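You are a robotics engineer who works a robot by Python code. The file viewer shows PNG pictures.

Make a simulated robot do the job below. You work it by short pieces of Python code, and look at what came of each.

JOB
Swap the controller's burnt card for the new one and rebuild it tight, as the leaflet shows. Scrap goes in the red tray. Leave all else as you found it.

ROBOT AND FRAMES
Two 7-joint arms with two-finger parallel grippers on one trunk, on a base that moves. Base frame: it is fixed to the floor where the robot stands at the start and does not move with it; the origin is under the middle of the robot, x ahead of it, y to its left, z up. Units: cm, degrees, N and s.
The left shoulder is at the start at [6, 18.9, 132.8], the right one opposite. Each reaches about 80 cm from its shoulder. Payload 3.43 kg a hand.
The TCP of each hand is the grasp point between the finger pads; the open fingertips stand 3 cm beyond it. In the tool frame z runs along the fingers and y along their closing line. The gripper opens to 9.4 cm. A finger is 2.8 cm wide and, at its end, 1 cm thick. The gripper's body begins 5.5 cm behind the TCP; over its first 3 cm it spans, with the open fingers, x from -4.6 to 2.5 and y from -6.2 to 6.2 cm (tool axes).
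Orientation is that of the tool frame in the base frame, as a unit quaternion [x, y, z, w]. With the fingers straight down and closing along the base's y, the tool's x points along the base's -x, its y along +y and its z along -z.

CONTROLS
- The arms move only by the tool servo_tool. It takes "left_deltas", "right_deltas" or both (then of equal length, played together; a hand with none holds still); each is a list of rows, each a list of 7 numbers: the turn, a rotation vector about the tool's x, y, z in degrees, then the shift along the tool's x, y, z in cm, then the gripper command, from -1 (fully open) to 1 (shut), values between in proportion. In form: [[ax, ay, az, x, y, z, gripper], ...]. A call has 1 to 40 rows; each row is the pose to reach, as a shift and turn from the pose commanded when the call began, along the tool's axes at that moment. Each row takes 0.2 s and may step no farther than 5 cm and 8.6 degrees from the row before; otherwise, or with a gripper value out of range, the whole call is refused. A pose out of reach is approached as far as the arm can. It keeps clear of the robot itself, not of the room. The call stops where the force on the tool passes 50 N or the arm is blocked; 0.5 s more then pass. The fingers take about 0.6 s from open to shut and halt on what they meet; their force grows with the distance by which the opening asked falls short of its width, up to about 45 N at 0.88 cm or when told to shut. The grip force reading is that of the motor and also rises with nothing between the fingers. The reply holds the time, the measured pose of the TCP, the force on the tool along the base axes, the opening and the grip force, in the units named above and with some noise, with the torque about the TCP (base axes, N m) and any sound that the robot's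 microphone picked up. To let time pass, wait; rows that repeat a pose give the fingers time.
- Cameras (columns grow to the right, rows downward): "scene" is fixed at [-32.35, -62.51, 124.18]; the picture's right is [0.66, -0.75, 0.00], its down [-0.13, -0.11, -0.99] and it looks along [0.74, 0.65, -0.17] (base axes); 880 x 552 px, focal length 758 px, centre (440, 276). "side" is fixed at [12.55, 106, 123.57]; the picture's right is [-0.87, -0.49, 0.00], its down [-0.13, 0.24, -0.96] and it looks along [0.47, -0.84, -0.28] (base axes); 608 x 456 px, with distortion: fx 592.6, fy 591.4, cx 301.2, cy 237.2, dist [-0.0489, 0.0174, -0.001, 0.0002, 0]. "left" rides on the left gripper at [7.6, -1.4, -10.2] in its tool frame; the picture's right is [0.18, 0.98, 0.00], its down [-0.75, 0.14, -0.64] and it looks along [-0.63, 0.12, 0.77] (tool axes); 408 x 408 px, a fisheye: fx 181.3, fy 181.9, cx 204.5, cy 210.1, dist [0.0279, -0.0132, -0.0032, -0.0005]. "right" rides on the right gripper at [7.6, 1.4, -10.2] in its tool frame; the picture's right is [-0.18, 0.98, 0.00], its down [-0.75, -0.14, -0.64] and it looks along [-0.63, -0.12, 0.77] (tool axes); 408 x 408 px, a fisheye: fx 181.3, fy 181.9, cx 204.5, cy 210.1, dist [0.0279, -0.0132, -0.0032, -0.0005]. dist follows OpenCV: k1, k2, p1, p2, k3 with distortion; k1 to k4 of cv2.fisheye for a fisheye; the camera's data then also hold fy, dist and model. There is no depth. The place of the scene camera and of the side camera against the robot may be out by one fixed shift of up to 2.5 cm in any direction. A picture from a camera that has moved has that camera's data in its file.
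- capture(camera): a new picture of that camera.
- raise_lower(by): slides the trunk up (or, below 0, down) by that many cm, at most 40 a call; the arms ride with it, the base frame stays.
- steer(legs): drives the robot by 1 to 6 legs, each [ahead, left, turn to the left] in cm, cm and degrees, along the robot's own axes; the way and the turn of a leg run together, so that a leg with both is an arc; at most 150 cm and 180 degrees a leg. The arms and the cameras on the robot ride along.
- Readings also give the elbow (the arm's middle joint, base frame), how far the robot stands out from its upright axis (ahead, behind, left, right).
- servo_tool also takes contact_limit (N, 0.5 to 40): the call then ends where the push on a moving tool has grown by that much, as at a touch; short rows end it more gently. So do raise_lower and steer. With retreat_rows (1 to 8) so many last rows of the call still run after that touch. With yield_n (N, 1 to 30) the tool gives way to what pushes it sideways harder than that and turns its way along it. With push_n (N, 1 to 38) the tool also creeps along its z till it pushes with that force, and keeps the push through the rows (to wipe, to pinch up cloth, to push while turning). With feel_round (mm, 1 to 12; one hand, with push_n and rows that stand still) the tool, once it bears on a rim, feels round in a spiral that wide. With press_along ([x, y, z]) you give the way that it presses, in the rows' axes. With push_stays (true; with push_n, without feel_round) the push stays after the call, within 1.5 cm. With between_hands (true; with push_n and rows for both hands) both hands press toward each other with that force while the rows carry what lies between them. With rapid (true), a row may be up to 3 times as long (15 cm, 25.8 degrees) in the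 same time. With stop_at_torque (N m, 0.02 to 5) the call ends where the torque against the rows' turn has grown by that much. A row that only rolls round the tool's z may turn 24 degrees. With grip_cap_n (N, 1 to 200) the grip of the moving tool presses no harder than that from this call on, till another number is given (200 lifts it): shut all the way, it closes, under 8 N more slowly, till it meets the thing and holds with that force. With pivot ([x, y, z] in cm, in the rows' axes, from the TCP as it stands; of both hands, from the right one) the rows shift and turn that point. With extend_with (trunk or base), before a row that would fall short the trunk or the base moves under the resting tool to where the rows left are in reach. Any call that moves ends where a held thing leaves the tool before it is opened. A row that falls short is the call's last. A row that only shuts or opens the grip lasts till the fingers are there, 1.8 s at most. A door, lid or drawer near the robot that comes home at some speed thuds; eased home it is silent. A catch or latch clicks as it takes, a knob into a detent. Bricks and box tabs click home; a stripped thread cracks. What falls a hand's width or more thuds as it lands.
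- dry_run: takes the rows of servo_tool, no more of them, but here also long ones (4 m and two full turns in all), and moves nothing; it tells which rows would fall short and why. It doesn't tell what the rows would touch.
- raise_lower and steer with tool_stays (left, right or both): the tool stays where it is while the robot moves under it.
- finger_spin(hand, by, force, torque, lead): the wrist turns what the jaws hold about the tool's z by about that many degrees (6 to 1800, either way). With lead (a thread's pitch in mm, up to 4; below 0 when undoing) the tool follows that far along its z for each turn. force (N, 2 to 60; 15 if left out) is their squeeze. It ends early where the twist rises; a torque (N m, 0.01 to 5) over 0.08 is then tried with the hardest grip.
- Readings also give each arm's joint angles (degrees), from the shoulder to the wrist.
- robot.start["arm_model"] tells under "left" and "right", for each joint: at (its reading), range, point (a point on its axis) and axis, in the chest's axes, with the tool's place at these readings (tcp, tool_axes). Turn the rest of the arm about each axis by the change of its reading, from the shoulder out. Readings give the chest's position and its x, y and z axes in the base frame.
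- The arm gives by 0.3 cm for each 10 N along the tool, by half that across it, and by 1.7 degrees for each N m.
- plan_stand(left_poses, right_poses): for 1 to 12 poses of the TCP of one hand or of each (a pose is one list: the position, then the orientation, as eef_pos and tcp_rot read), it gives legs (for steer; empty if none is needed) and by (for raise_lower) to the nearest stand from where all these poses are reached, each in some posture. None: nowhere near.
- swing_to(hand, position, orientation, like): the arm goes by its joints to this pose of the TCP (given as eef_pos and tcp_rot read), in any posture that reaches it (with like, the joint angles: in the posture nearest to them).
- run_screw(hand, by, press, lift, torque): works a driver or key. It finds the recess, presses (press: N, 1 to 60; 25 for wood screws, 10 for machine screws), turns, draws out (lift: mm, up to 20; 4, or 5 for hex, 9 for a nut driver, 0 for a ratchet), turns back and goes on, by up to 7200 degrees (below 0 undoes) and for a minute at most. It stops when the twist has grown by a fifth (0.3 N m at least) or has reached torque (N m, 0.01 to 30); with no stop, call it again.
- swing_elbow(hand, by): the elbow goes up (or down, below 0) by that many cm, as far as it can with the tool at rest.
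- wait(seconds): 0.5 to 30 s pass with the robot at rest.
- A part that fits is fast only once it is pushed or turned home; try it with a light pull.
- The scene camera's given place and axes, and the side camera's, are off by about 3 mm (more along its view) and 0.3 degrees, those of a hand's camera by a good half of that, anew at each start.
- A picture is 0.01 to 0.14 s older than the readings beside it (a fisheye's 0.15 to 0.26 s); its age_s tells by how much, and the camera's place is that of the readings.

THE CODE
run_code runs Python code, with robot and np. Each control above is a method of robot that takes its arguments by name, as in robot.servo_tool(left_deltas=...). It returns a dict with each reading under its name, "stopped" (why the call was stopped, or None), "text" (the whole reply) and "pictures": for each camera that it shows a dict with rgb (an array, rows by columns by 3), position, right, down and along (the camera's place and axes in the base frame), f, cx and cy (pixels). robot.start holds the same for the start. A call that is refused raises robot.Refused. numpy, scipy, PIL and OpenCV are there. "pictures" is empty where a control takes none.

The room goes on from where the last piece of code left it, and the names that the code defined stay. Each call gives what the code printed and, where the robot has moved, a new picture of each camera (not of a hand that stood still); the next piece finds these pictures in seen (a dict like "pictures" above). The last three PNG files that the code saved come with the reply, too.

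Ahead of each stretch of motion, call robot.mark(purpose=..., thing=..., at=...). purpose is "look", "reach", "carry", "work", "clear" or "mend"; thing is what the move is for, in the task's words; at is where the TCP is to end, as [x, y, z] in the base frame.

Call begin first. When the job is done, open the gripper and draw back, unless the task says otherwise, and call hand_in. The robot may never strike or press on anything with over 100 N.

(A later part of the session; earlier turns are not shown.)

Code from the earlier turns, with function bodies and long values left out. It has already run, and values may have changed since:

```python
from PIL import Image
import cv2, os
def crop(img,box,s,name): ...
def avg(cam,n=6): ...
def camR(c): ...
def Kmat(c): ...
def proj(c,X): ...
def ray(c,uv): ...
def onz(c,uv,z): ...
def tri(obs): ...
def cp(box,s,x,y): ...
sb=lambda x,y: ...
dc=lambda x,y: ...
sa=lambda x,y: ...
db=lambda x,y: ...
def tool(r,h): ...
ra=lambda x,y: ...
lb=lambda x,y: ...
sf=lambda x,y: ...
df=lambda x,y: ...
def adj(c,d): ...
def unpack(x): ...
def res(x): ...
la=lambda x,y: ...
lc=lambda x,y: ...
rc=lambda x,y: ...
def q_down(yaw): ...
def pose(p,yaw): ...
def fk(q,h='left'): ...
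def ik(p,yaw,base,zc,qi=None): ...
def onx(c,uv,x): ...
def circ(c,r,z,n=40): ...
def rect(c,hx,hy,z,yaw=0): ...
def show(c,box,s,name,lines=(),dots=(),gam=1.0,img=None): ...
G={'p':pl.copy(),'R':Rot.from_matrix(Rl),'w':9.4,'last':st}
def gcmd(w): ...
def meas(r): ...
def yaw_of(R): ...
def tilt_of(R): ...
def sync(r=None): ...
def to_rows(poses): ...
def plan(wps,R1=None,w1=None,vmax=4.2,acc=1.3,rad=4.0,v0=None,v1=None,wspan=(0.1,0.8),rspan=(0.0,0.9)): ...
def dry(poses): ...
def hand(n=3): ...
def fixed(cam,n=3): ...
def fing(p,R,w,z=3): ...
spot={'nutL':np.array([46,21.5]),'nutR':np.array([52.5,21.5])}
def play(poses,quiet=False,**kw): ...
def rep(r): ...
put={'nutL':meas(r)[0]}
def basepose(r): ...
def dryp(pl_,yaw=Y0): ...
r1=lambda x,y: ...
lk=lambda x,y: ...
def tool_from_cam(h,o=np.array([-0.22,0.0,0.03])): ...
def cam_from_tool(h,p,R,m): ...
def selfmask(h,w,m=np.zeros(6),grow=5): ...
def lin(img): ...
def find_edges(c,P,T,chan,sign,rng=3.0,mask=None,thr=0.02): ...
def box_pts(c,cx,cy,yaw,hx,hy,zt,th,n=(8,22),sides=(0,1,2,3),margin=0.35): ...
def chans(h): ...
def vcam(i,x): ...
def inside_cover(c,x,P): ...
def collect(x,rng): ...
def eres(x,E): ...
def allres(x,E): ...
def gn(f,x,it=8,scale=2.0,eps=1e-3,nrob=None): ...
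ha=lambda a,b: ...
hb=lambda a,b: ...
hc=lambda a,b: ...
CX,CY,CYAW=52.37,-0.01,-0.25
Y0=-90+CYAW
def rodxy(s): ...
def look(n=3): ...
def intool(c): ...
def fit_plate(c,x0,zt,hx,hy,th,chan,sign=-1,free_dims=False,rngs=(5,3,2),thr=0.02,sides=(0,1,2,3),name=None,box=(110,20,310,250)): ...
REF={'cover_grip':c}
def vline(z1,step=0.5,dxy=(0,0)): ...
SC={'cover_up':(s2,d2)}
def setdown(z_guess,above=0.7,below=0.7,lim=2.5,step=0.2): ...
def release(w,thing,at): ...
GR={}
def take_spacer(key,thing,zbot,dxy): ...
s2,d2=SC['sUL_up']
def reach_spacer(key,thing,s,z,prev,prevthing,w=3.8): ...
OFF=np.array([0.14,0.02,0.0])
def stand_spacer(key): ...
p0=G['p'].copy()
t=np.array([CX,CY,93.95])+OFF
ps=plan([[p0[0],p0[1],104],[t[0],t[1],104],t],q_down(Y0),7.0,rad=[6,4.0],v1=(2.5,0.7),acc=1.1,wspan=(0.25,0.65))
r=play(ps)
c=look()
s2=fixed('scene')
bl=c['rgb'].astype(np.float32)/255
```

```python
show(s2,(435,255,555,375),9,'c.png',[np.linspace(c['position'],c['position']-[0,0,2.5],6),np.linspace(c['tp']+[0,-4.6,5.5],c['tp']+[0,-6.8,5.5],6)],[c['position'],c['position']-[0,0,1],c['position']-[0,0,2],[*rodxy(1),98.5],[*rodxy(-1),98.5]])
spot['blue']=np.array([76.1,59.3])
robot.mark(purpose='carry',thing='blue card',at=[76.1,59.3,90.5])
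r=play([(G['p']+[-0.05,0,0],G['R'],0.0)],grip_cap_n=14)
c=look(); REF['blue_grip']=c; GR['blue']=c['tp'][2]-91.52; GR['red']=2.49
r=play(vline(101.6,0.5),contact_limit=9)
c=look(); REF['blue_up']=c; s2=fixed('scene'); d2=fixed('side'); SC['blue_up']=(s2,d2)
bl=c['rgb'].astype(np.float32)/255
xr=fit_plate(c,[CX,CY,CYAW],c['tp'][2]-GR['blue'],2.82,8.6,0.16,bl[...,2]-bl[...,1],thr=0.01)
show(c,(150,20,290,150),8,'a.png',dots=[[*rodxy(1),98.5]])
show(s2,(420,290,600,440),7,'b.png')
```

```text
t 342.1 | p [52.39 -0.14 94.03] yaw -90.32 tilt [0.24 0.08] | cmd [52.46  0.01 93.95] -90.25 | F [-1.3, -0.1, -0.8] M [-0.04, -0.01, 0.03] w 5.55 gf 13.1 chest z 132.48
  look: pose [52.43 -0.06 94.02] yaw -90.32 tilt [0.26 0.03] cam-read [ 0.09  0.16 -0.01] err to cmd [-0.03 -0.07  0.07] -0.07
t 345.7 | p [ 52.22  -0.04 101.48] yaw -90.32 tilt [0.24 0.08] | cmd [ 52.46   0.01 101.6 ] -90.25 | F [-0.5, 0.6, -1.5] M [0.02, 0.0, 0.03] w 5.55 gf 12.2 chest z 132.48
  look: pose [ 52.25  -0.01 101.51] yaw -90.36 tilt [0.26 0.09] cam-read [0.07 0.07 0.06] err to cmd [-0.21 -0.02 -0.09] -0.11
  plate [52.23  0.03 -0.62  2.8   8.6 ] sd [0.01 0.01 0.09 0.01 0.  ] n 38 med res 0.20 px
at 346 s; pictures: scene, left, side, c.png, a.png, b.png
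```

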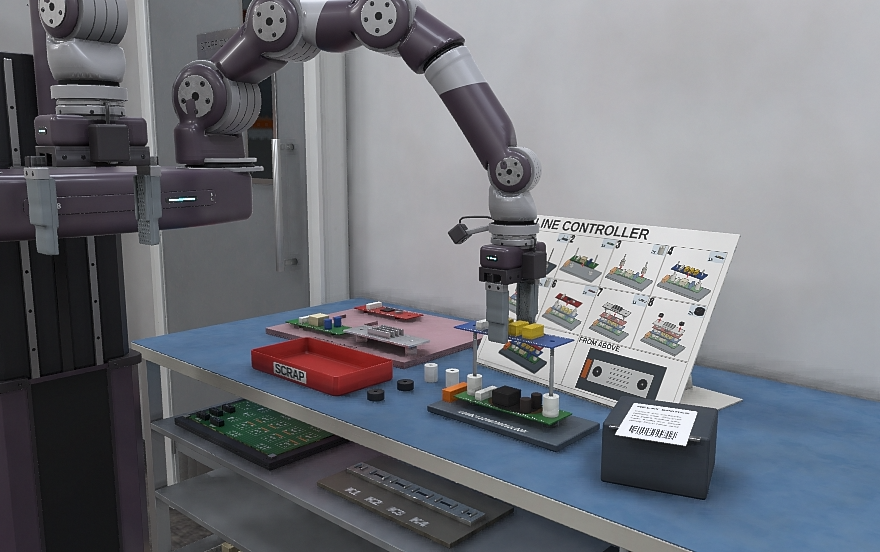

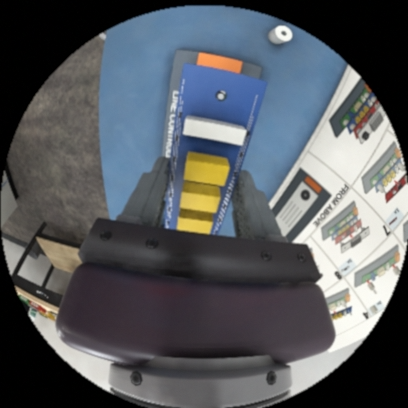

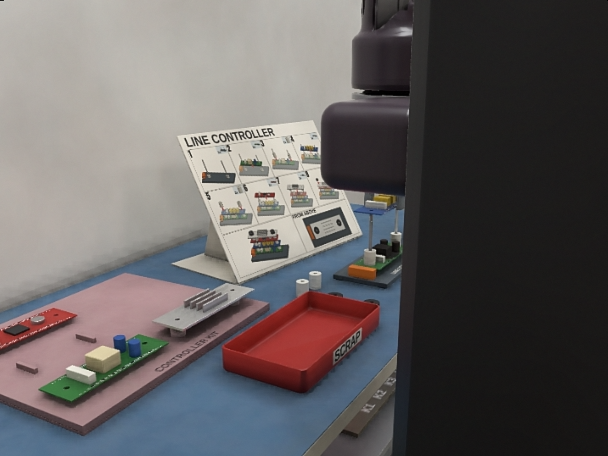

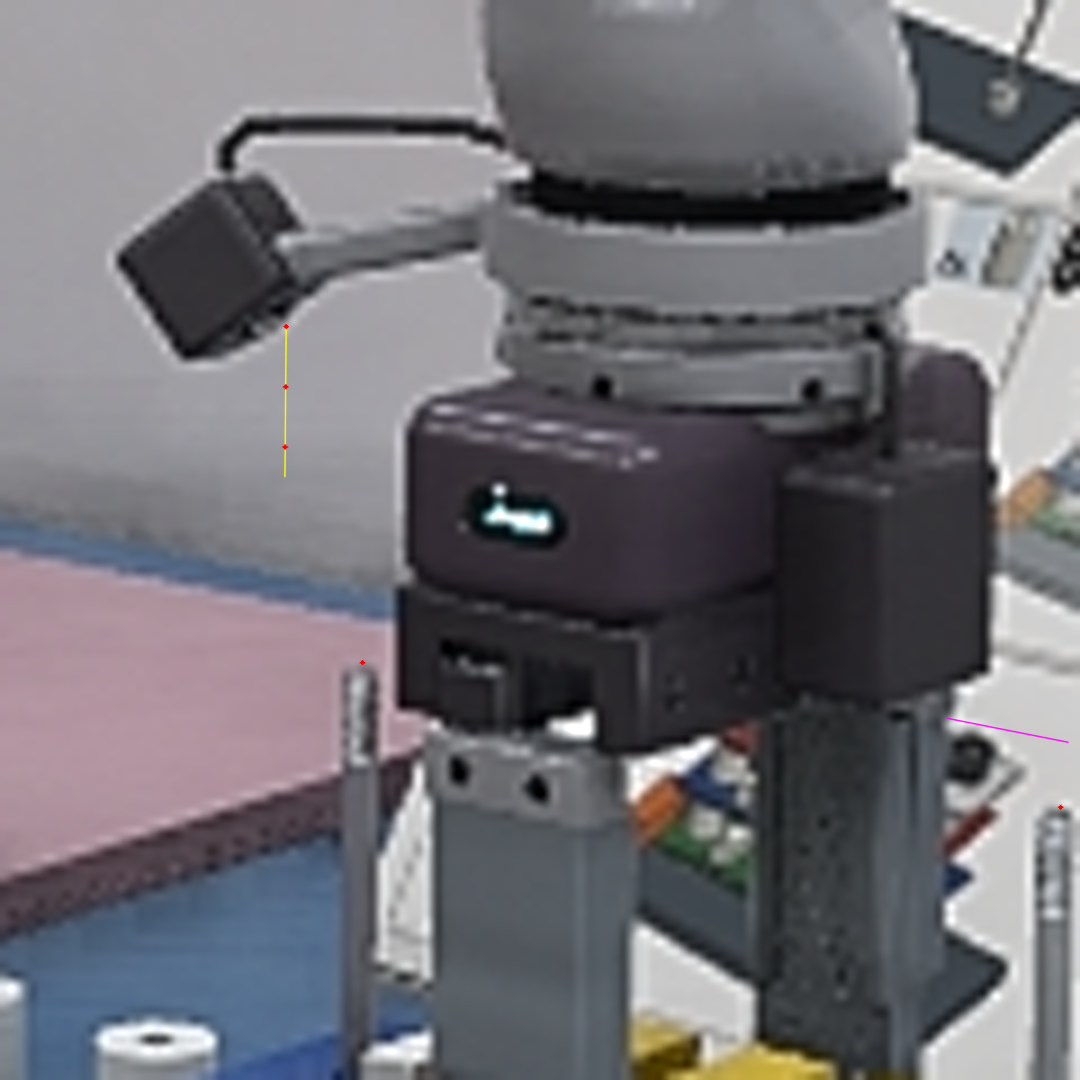

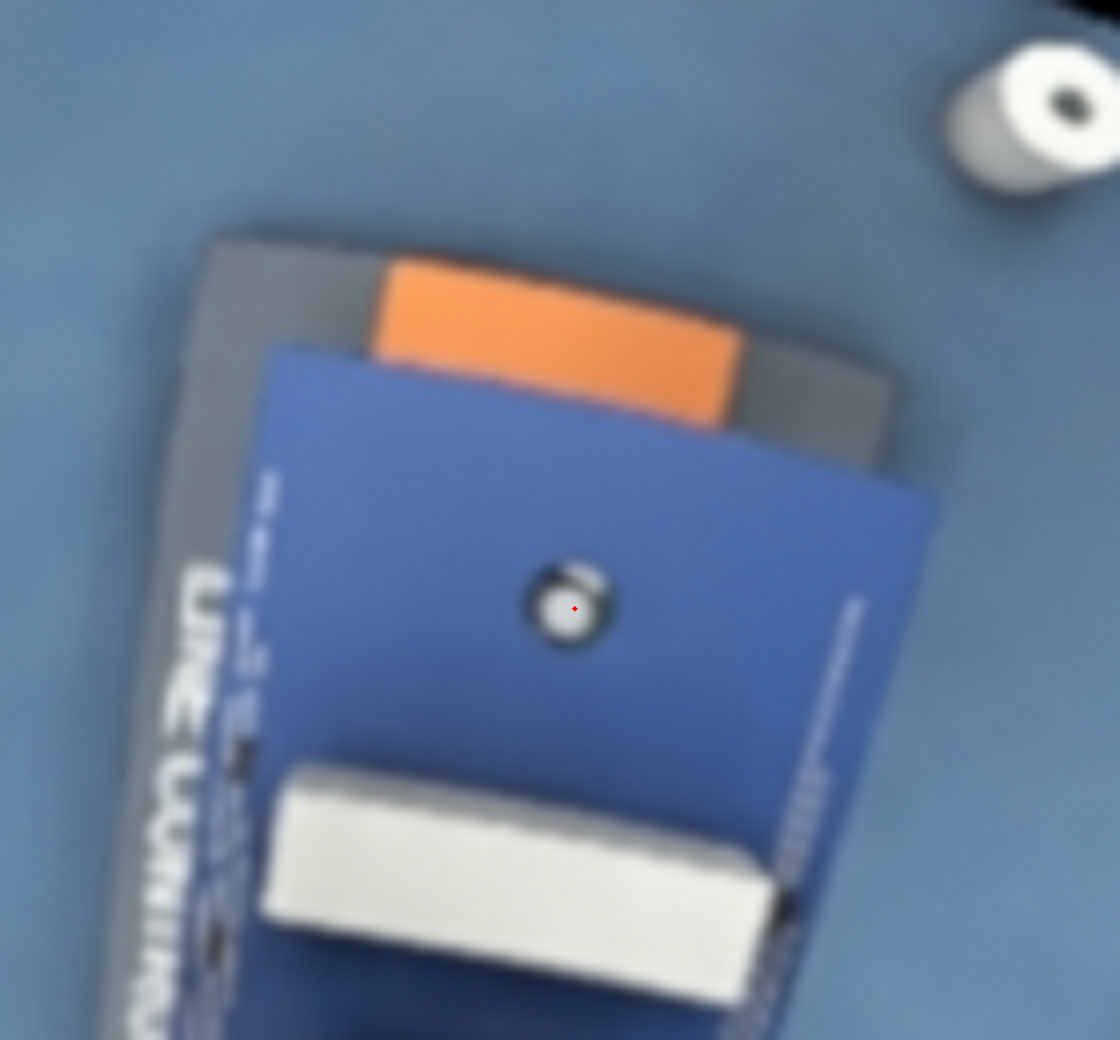

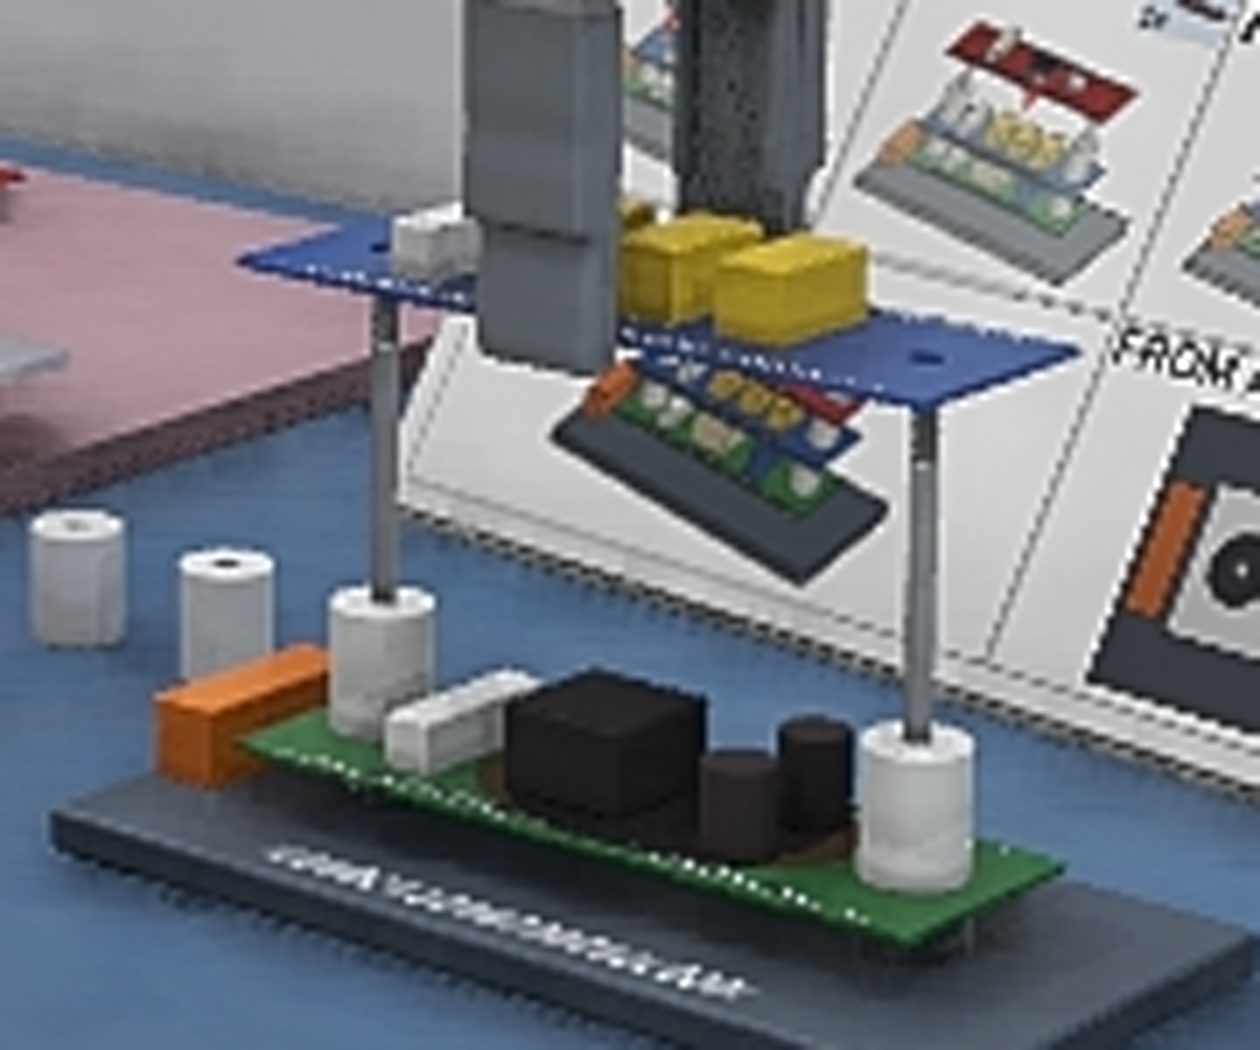

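```python
x,y=spot['blue']; p0=G['p'].copy()
ps=plan([[p0[0],p0[1],103.8],[60,22,103.5],[x,y,97.5],[x,y,91.3]],None,0.0,rad=[1.8,10,4.5],vmax=4.0,acc=1.0,v1=(2.0,0.6))
r=play(ps)
r=setdown(90.55); put['blue']=(G['p'].copy(),G['R']); assert r['stopped']
release(7.0,'blue card',[x,y,96])
c=look(); REF['blue_down']=c; show(c,(0,0,408,260),3,'c.png')
OFF=np.array([0.11,0.03,-0.03])
t=np.array([*rodxy(1),93.45])+OFF
robot.mark(purpose='reach',thing='lower left spacer',at=list(map(float,t)))
ps=plan([[x,y,97.5],[60,22,104.5],[t[0],t[1],104.2],t],q_down(Y0),3.8,rad=[4,8,3.0],v1=(2.5,0.6),acc=1.1,wspan=(0.25,0.65))
r=play(ps)
c=look(); REF['sLL_open']=c; s2=fixed('scene')
show(c,(140,100,280,240),8,'a.png',[circ(rodxy(1),1.1,91.36)])
show(s2,(440,310,530,410),11,'b.png',fing(c['tp'],c['tR'],3.8,3.07))
```

```text
t 351.5 | p [75.98 59.19 91.21] yaw -90.32 tilt [-0.   -0.16] | cmd [76.1 59.3 91.3] -90.25 | F [-0.2, 0.2, -1.1] M [0.02, 0.02, 0.0] w 5.55 gf 12.4 chest z 132.5
t 352.9 | p [76.05 59.15 90.76] yaw -90.32 tilt [-0.   -0.16] | cmd [76.1  59.3  90.76] -90.25 | F [-0.2, -0.5, 0.2] M [0.02, -0.01, -0.02] w 5.55 gf 12.3 chest z 132.5
    ["stopped in row 5 (left hand): the force on the tool changed by as much as was asked; the commanded pose now lies on the row's line, as far along as the tool got"]
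t 353.5 | p [76.11 59.24 90.65] yaw -90.32 tilt [-0.   -0.16] | cmd [76.1  59.3  90.76] -90.25 | F [0.6, 0.5, 0.3] M [0.02, -0.05, -0.05] w 7.03 gf 0.1 chest z 132.5
  look: pose [76.11 59.21 90.64] yaw -90.34 tilt [ 0.05 -0.14] cam-read [-0.01 -0.06 -0.02] err to cmd [ 0.01 -0.09 -0.12] -0.09
t 359.4 | p [52.32  6.86 93.55] yaw -90.16 tilt [ 0.4  -0.24] | cmd [52.51  6.82 93.42] -90.25 | F [0.1, -0.1, 0.2] M [0.01, -0.01, 0.01] w 3.88 gf 0.0 chest z 132.37
  look: pose [52.33  6.84 93.53] yaw -90.16 tilt [ 0.42 -0.18] cam-read [ 0.02 -0.03 -0.04] err to cmd [-0.18  0.02  0.11] 0.09
at 359 s; pictures: scene, left, side, c.png, a.png, b.png
```

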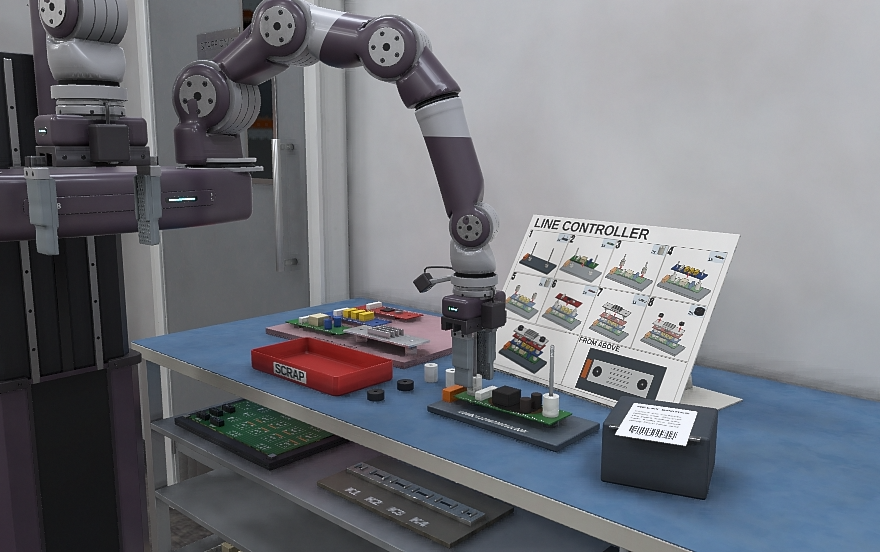

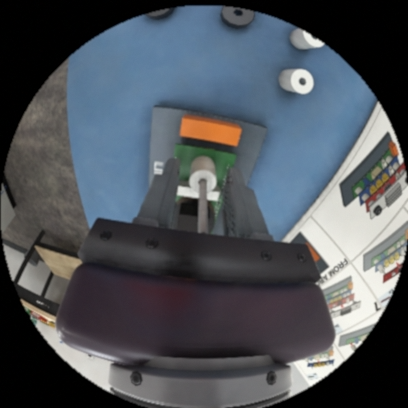

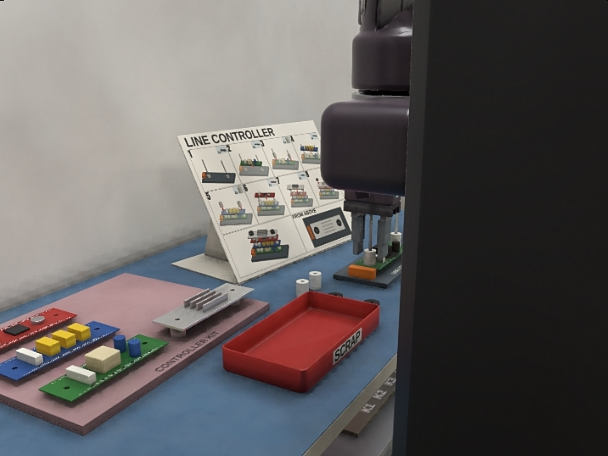

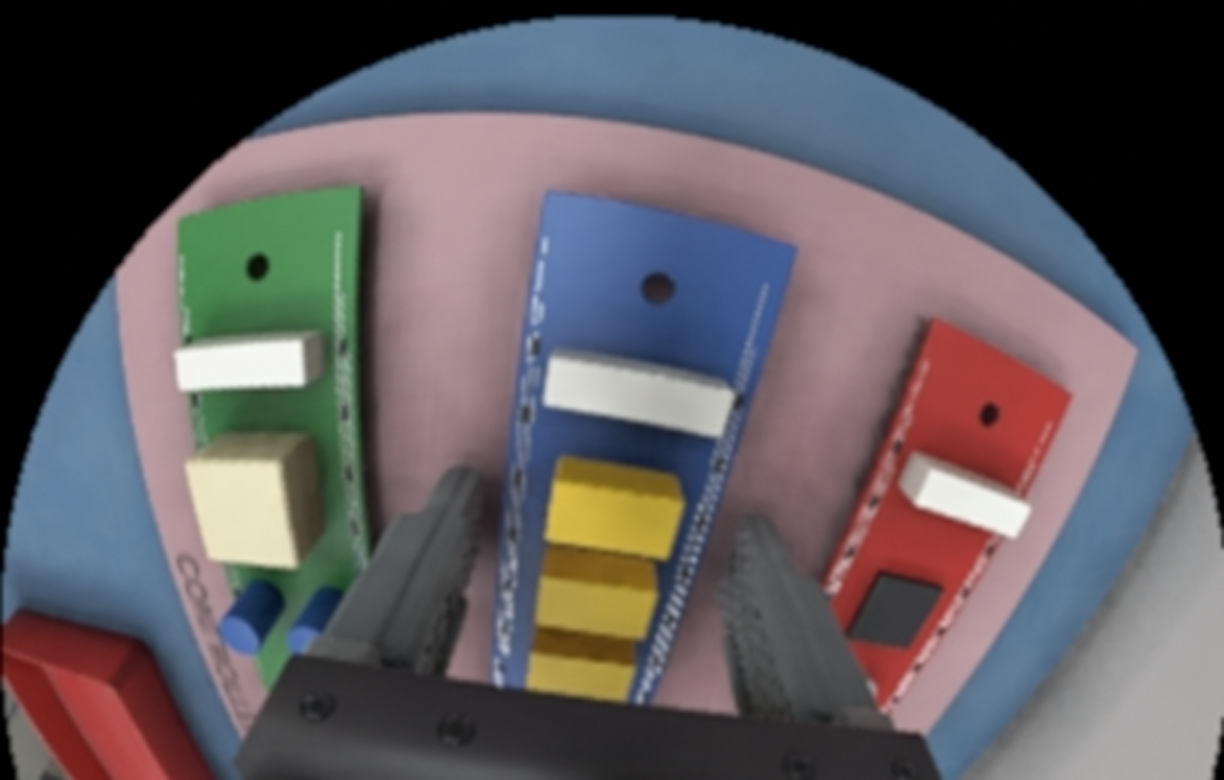

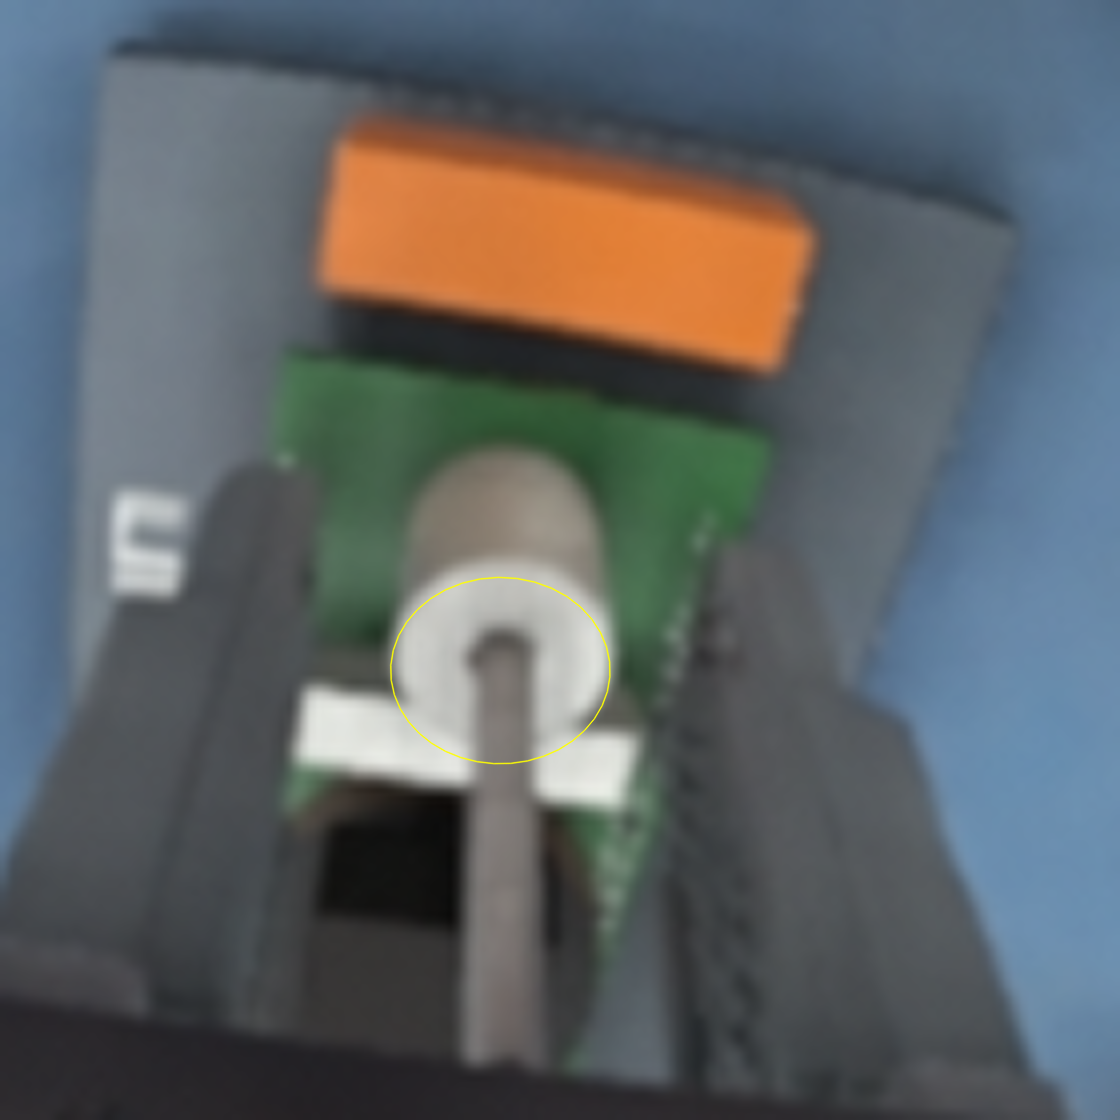

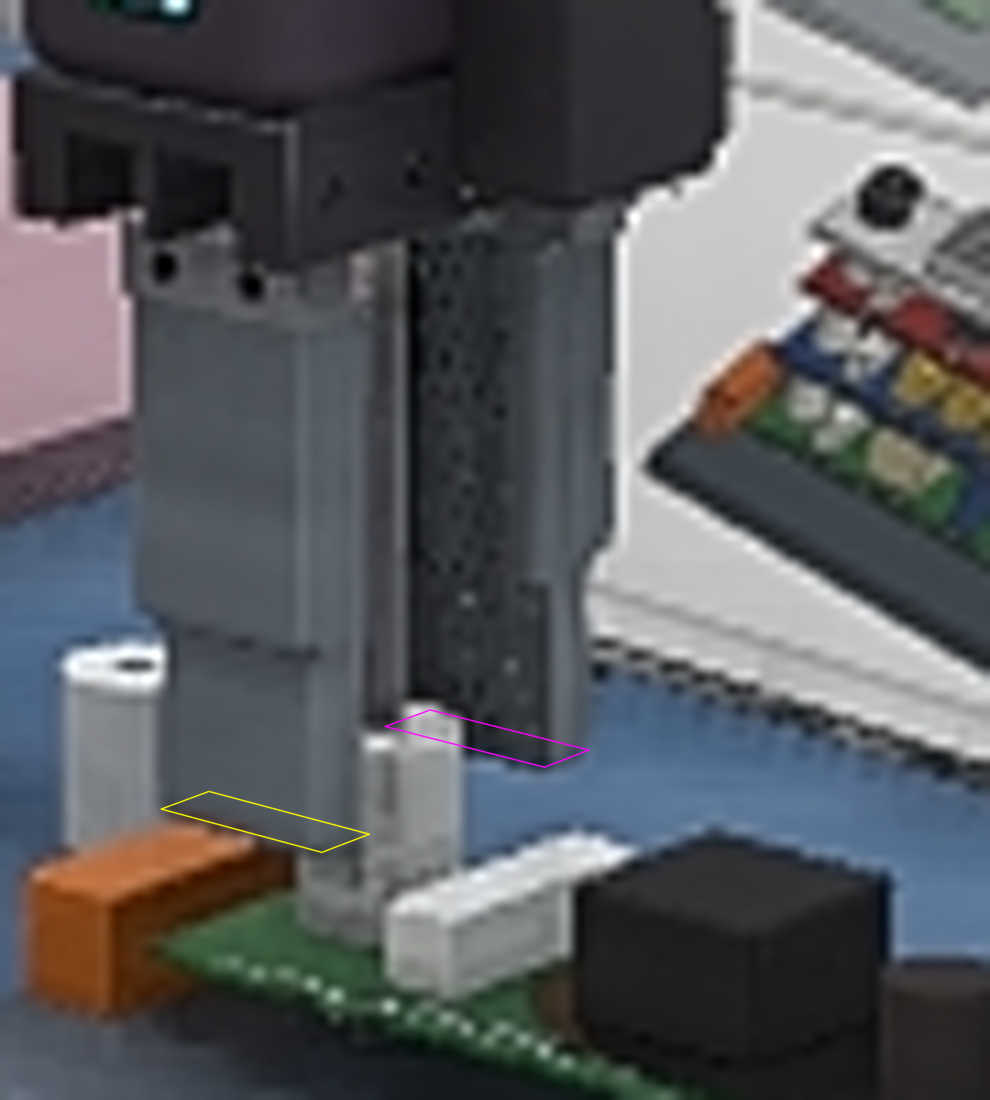

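```python
r=take_spacer('sLL','lower left spacer',88.5,(0.05,0.06)); assert not r['stopped']
r=stand_spacer('sLL'); assert r['stopped']
c=reach_spacer('sLR','lower right spacer',-1,93.42,'sLL','lower left spacer')
s2=fixed('scene')
show(c,(140,100,280,240),8,'a.png',[circ(rodxy(-1),1.1,91.36)])
show(s2,(360,340,600,440),5,'b.png')
```

```text
t 361.0 | p [52.34  6.9  93.55] yaw -90.16 tilt [0.08 0.08] | cmd [52.56  6.88 93.42] -90.25 | F [0.8, -0.1, 0.9] M [-0.02, -0.03, -0.02] w 2.12 gf 12.0 chest z 132.37
  look: pose [52.34  6.89 93.52] yaw -90.27 tilt [0.11 0.08] cam-read [-0.   -0.02 -0.06] err to cmd [-0.22  0.01  0.1 ] -0.02
t 365.8 | p [ 52.3    6.9  103.88] yaw -90.16 tilt [0.08 0.08] | cmd [ 52.56   6.88 103.92] -90.25 | F [0.6, 0.4, -0.3] M [0.0, 0.04, -0.01] w 2.12 gf 12.5 chest z 132.37
  look: pose [ 52.37   6.95 103.93] yaw -90.23 tilt [0.16 0.12] cam-read [0.13 0.09 0.1 ] err to cmd [-0.19  0.07  0.01] 0.02
t 368.9 | p [52.2  16.79 91.78] yaw -90.32 tilt [ 0.08 -0.08] | cmd [52.5  16.8  91.62] -90.25 | F [0.6, -0.4, 0.5] M [-0.02, -0.01, -0.02] w 2.12 gf 11.9 chest z 132.37
t 370.5 | p [52.47 16.72 90.83] yaw -90.32 tilt [ 0.08 -0.08] | cmd [52.5  16.8  90.83] -90.25 | F [0.7, 0.5, 0.9] M [0.0, 0.0, -0.01] w 2.12 gf 12.2 chest z 132.2
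    ["stopped in row 6 (left hand): the force on the tool changed by as much as was asked; the commanded pose now lies on the row's line, as far along as the tool got"]
t 371.0 | p [52.43 16.85 90.79] yaw -90.32 tilt [0. 0.] | cmd [52.5  16.8  90.83] -90.25 | F [0.1, -0.4, -0.7] M [0.0, 0.0, 0.0] w 3.83 gf 0.0 chest z 132.2
  look: pose [52.45 16.9  90.79] yaw -90.32 tilt [0.04 0.06] cam-read [0.04 0.1  0.01] err to cmd [-0.05  0.1  -0.04] -0.07
t 374.9 | p [52.22 -6.9  93.39] yaw -90.32 tilt [0.   0.16] | cmd [52.45 -6.78 93.39] -90.25 | F [-0.2, -1.3, 0.3] M [0.03, 0.03, 0.0] w 3.83 gf 0.1 chest z 132.12
  look: pose [52.22 -6.85 93.45] yaw -90.29 tilt [0.07 0.14] cam-read [-0.01  0.11  0.13] err to cmd [-0.23 -0.07  0.06] -0.04
at 375 s; pictures: scene, left, side, a.png, b.png
```

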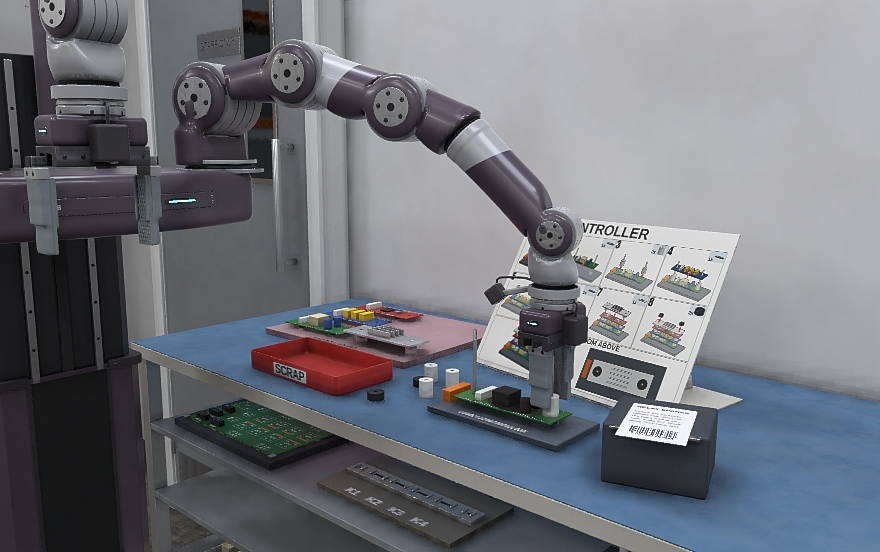

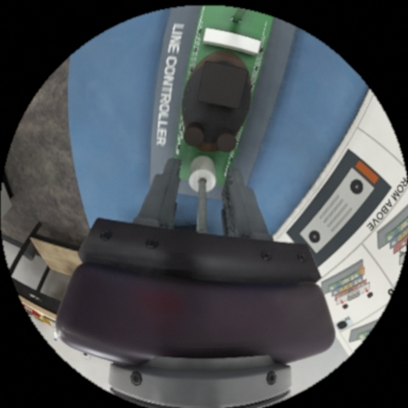

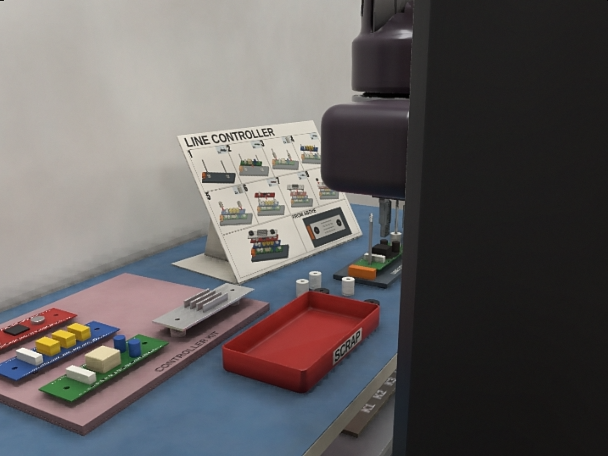

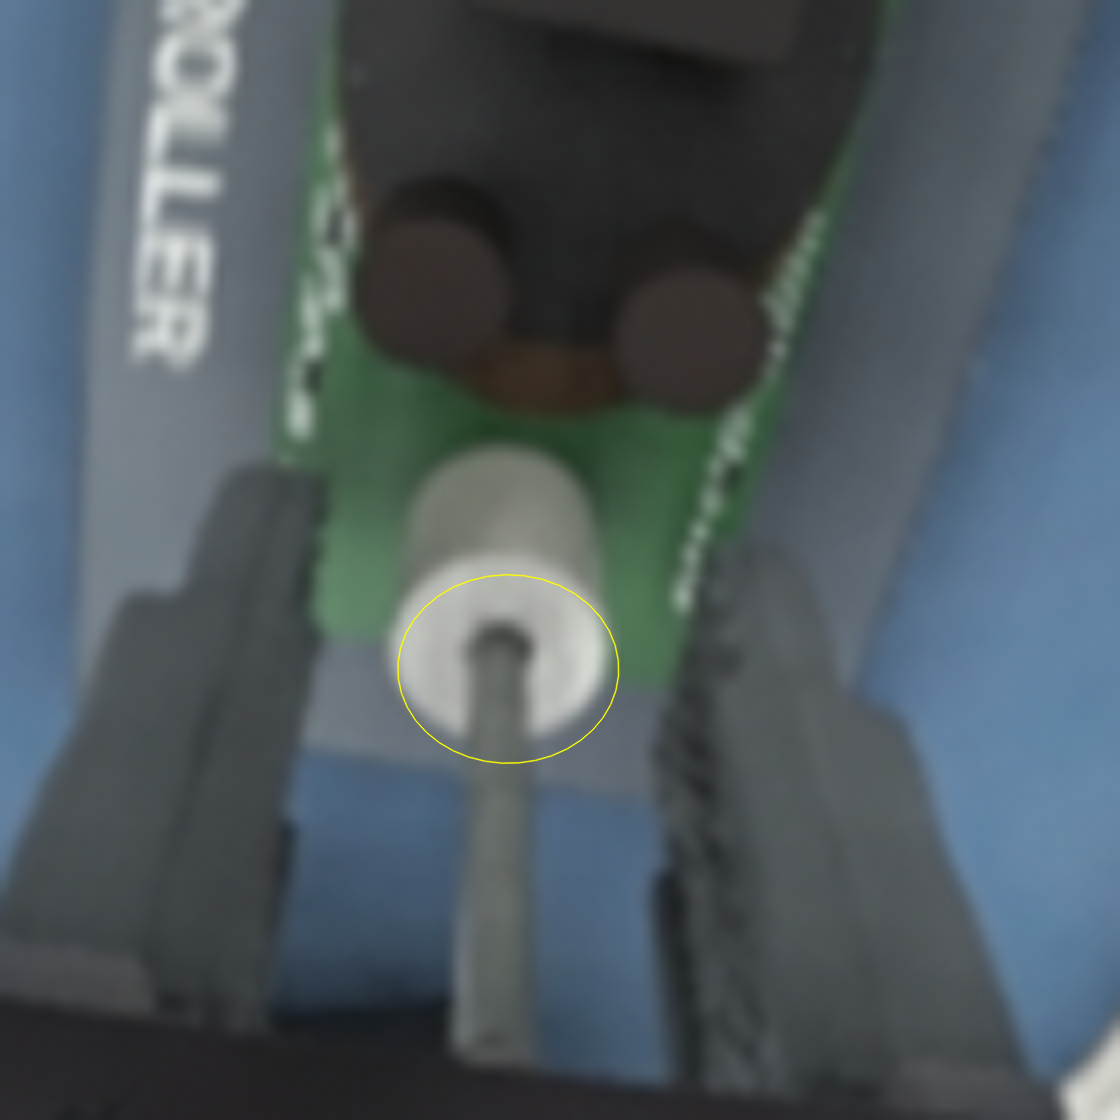

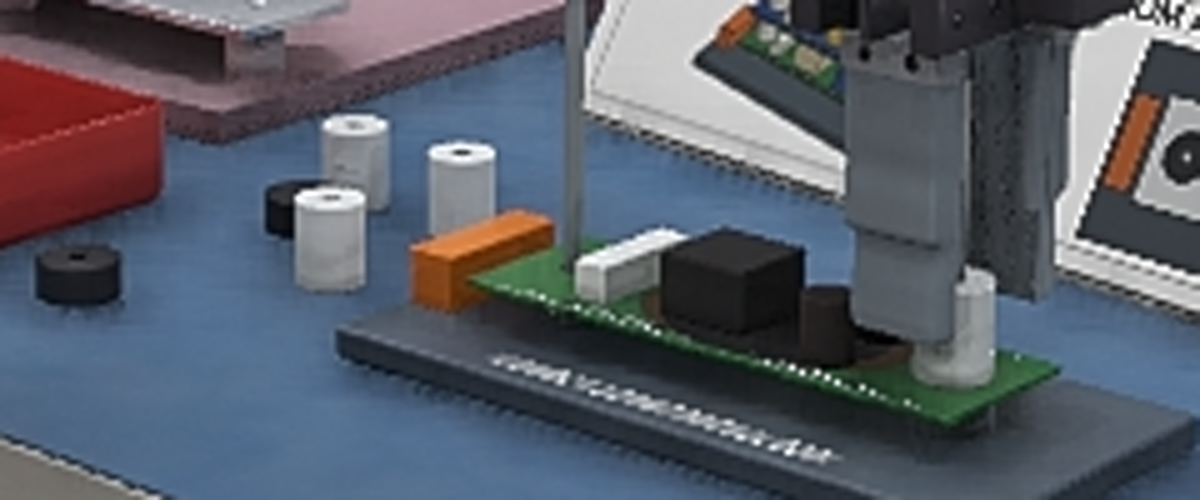

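```python
ims=[REF[k]['rgb'][0:240,40:380] for k in ('sLL_open','sLL_grip','sLL_up','sLL_down')]
Image.fromarray(cv2.resize(np.vstack([np.hstack(ims[:2]),np.hstack(ims[2:])]),None,fx=2,fy=2,interpolation=cv2.INTER_CUBIC)).save('a.png')
d2=fixed('side')
a=SC['sLL_up'][0]['rgb'][350:415,355:475]; b=s2['rgb'][350:415,355:475]
Image.fromarray(cv2.resize(np.vstack([a,b]),None,fx=9,fy=9,interpolation=cv2.INTER_CUBIC)).save('b.png')
a=SC['sLL_up'][1]['rgb'][260:320,280:390]; b=d2['rgb'][260:320,280:390]
Image.fromarray(cv2.resize(np.vstack([a,b]),None,fx=9,fy=9,interpolation=cv2.INTER_CUBIC)).save('c.png')
```

```text
at 375 s; pictures: a.png, b.png, c.png
```

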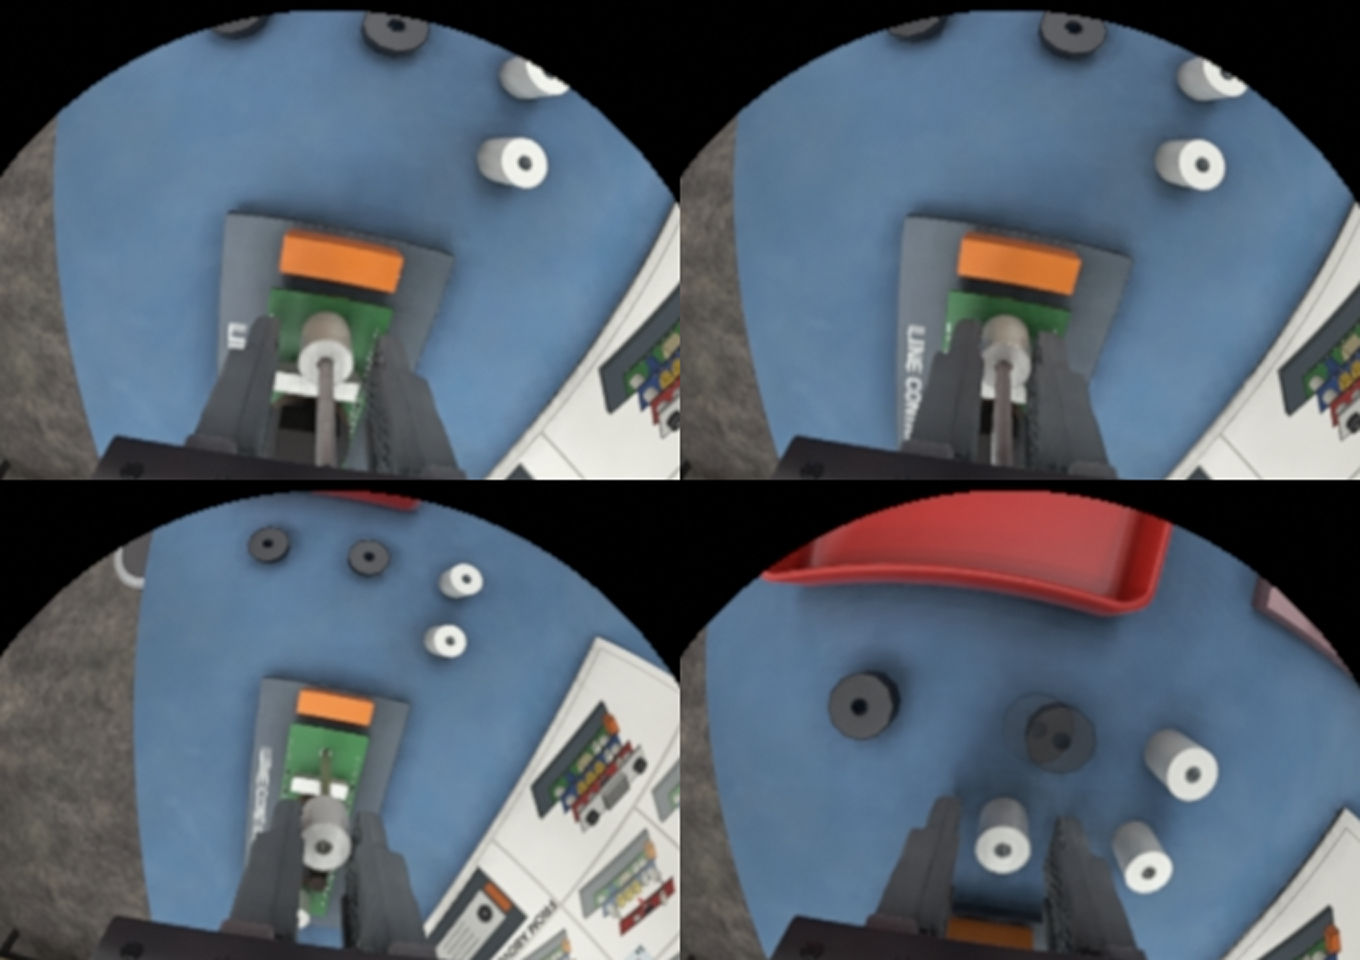

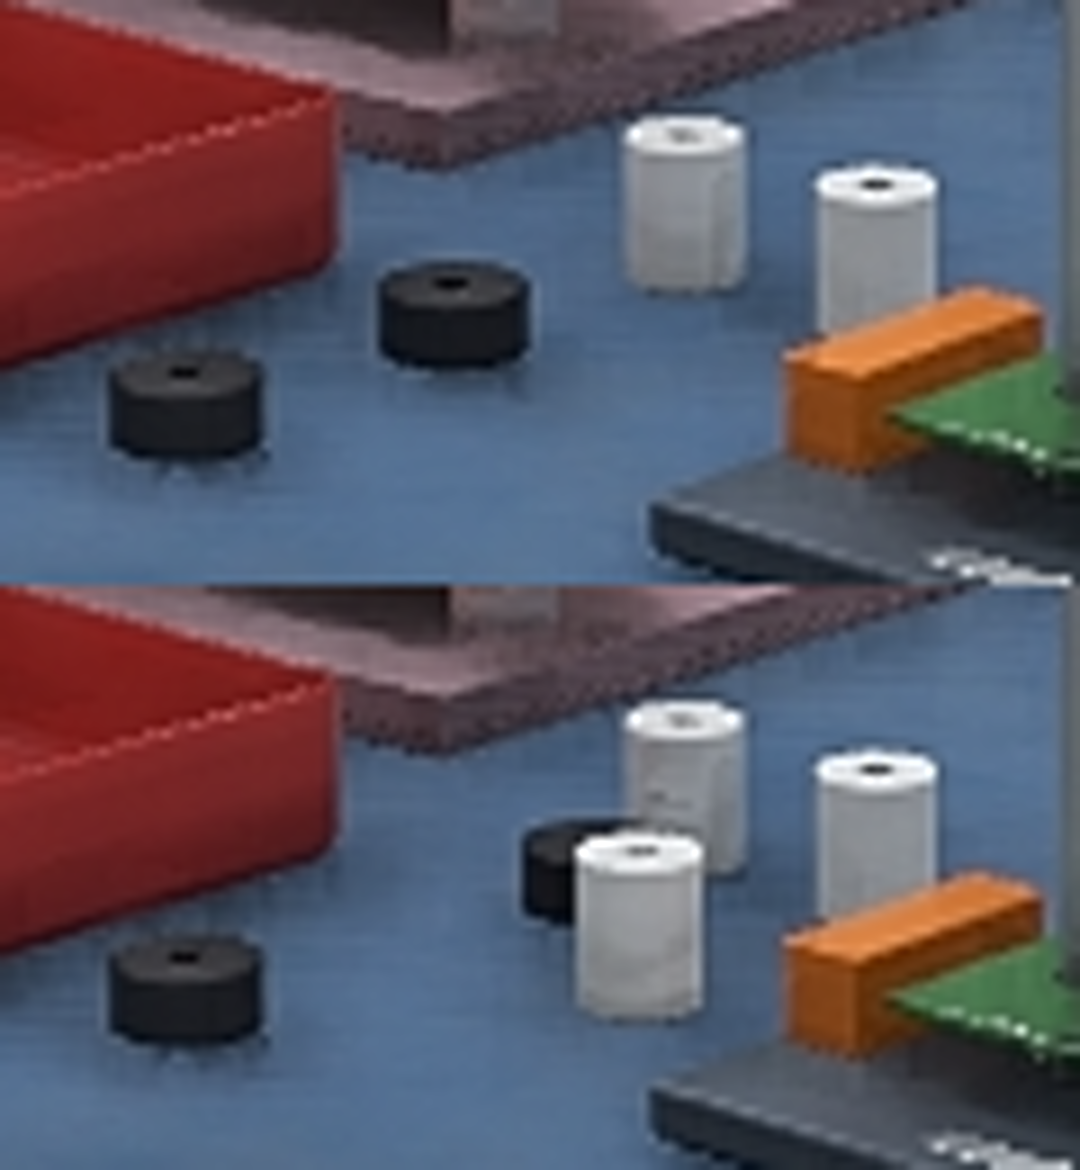

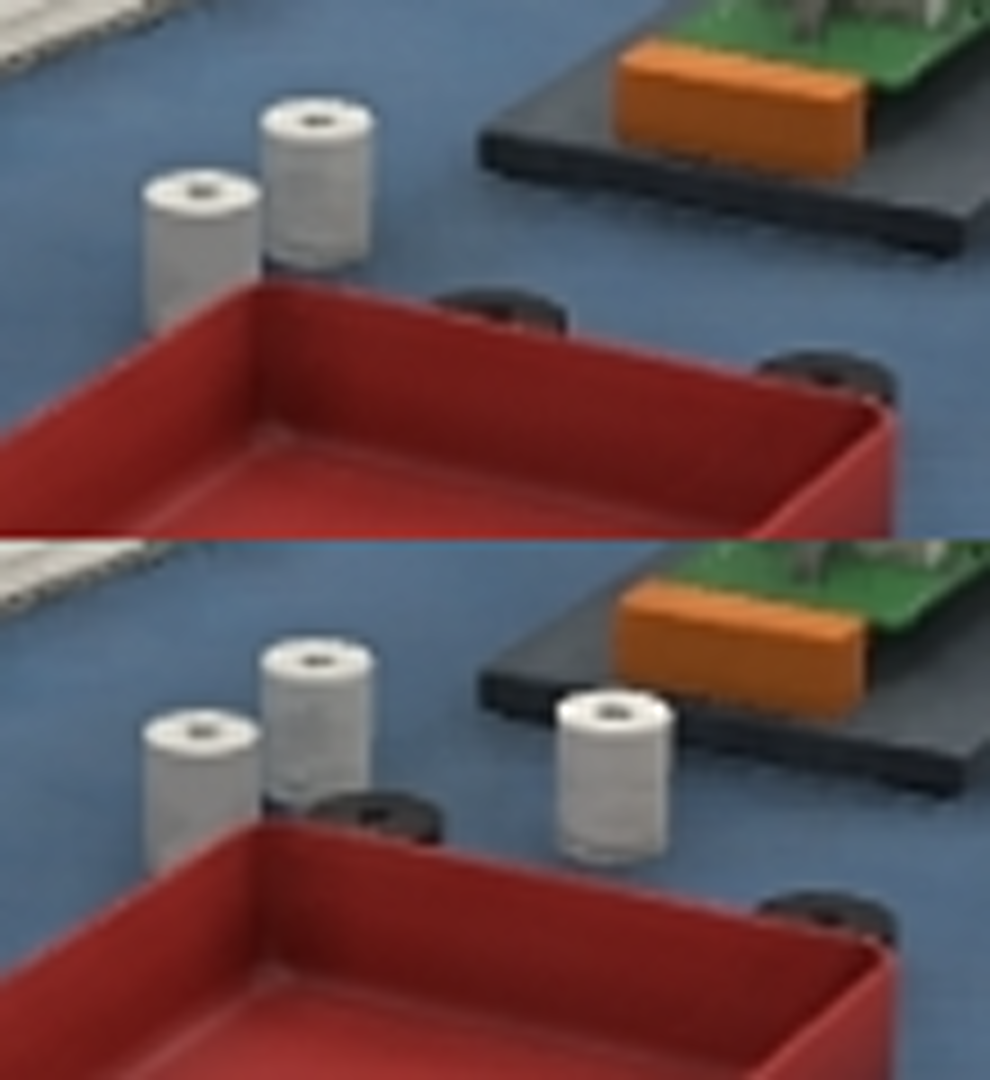

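```python
r=take_spacer('sLR','lower right spacer',88.5,(0.03,0.08)); assert not r['stopped']
r=stand_spacer('sLR'); assert r['stopped']
p0=G['p'].copy()
release(3.8,'lower right spacer',[p0[0],p0[1],103]); REF['sLR_down']=look()
OFF=np.array([0.15,0.04,-0.05])
t=np.array([CX,CY,97.0])+OFF
robot.mark(purpose='reach',thing='burnt green card',at=[CX,CY,90.9])
ps=plan([[p0[0],p0[1],104],[t[0],t[1],104],t,t-[0,0,4.5]],q_down(Y0),7.0,rad=[6,4.0,1],v1=(2.5,0.7),acc=1.1,wspan=(0.25,0.65))
r=play(ps); c=look(); REF['burnt_hover']=c; s2=fixed('scene')
gch=lambda c:(lambda b:b[...,1]-b[...,2])(c['rgb'].astype(np.float32)/255)
xr=fit_plate(c,[CX,CY,CYAW],88.45,2.82,8.6,0.16,gch(c),name='a.png',thr=0.01)
show(s2,(400,280,600,440),6,'b.png',fing(c['tp'],c['tR'],7.0,3.07)+[rect([CX,CY],2.8,8.6,88.45,CYAW)])
show(REF['sLR_down'],(60,0,400,240),3.5,'c.png')
```

```text
t 376.5 | p [52.38 -6.69 93.48] yaw -90.32 tilt [0.   0.16] | cmd [52.48 -6.7  93.39] -90.25 | F [0.3, 0.7, 0.6] M [0.01, 0.01, 0.03] w 2.15 gf 13.1 chest z 132.13
  look: pose [52.34 -6.76 93.52] yaw -90.36 tilt [0.07 0.08] cam-read [-0.08 -0.14  0.08] err to cmd [-0.14 -0.06  0.13] -0.11
t 381.4 | p [ 52.26  -6.66 104.  ] yaw -90.32 tilt [ 0.16 -0.  ] | cmd [ 52.48  -6.7  103.92] -90.25 | F [-1.0, -1.1, 0.0] M [0.0, 0.0, 0.02] w 2.15 gf 12.3 chest z 132.12
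  look: pose [ 52.31  -6.64 103.98] yaw -90.30 tilt [0.12 0.02] cam-read [ 0.11  0.04 -0.04] err to cmd [-0.17  0.06  0.06] -0.05
t 384.9 | p [45.9 16.9 91.8] yaw -90.32 tilt [0.   0.16] | cmd [46.   16.8  91.62] -90.25 | F [0.1, -0.3, 0.0] M [0.01, 0.01, 0.01] w 2.15 gf 12.4 chest z 132.04
t 386.6 | p [45.74 16.71 90.78] yaw -90.32 tilt [ 0.16 -0.  ] | cmd [46.   16.8  90.78] -90.25 | F [-0.6, -0.4, 0.8] M [-0.02, -0.01, 0.0] w 2.15 gf 13.3 chest z 132.03
    ["stopped in row 6 (left hand): the force on the tool changed by as much as was asked; the commanded pose now lies on the row's line, as far along as the tool got"]
t 387.1 | p [45.78 16.83 90.97] yaw -90.32 tilt [0.   0.16] | cmd [46.   16.8  90.78] -90.25 | F [0.0, 0.5, -0.2] M [-0.04, 0.0, 0.02] w 3.83 gf 0.1 chest z 132.03
  look: pose [45.82 16.88 90.9 ] yaw -90.33 tilt [0.05 0.16] cam-read [ 0.07  0.1  -0.14] err to cmd [-0.18  0.08  0.12] -0.08
t 390.7 | p [52.41  0.02 92.57] yaw -90.32 tilt [ 0.08 -0.24] | cmd [52.52  0.03 92.45] -90.25 | F [-0.3, 1.0, -0.7] M [-0.02, 0.01, -0.02] w 6.92 gf 0.0 chest z 132.14
  look: pose [52.41  0.04 92.59] yaw -90.43 tilt [ 0.09 -0.18] cam-read [0.01 0.04 0.05] err to cmd [-0.11  0.01  0.14] -0.18
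  plate [52.35 -0.06 -0.11  2.81  8.6 ] sd [0.   0.01 0.05 0.   0.  ] n 70 med res 0.15 px
at 391 s; pictures: scene, left, side, a.png, b.png, c.png
```

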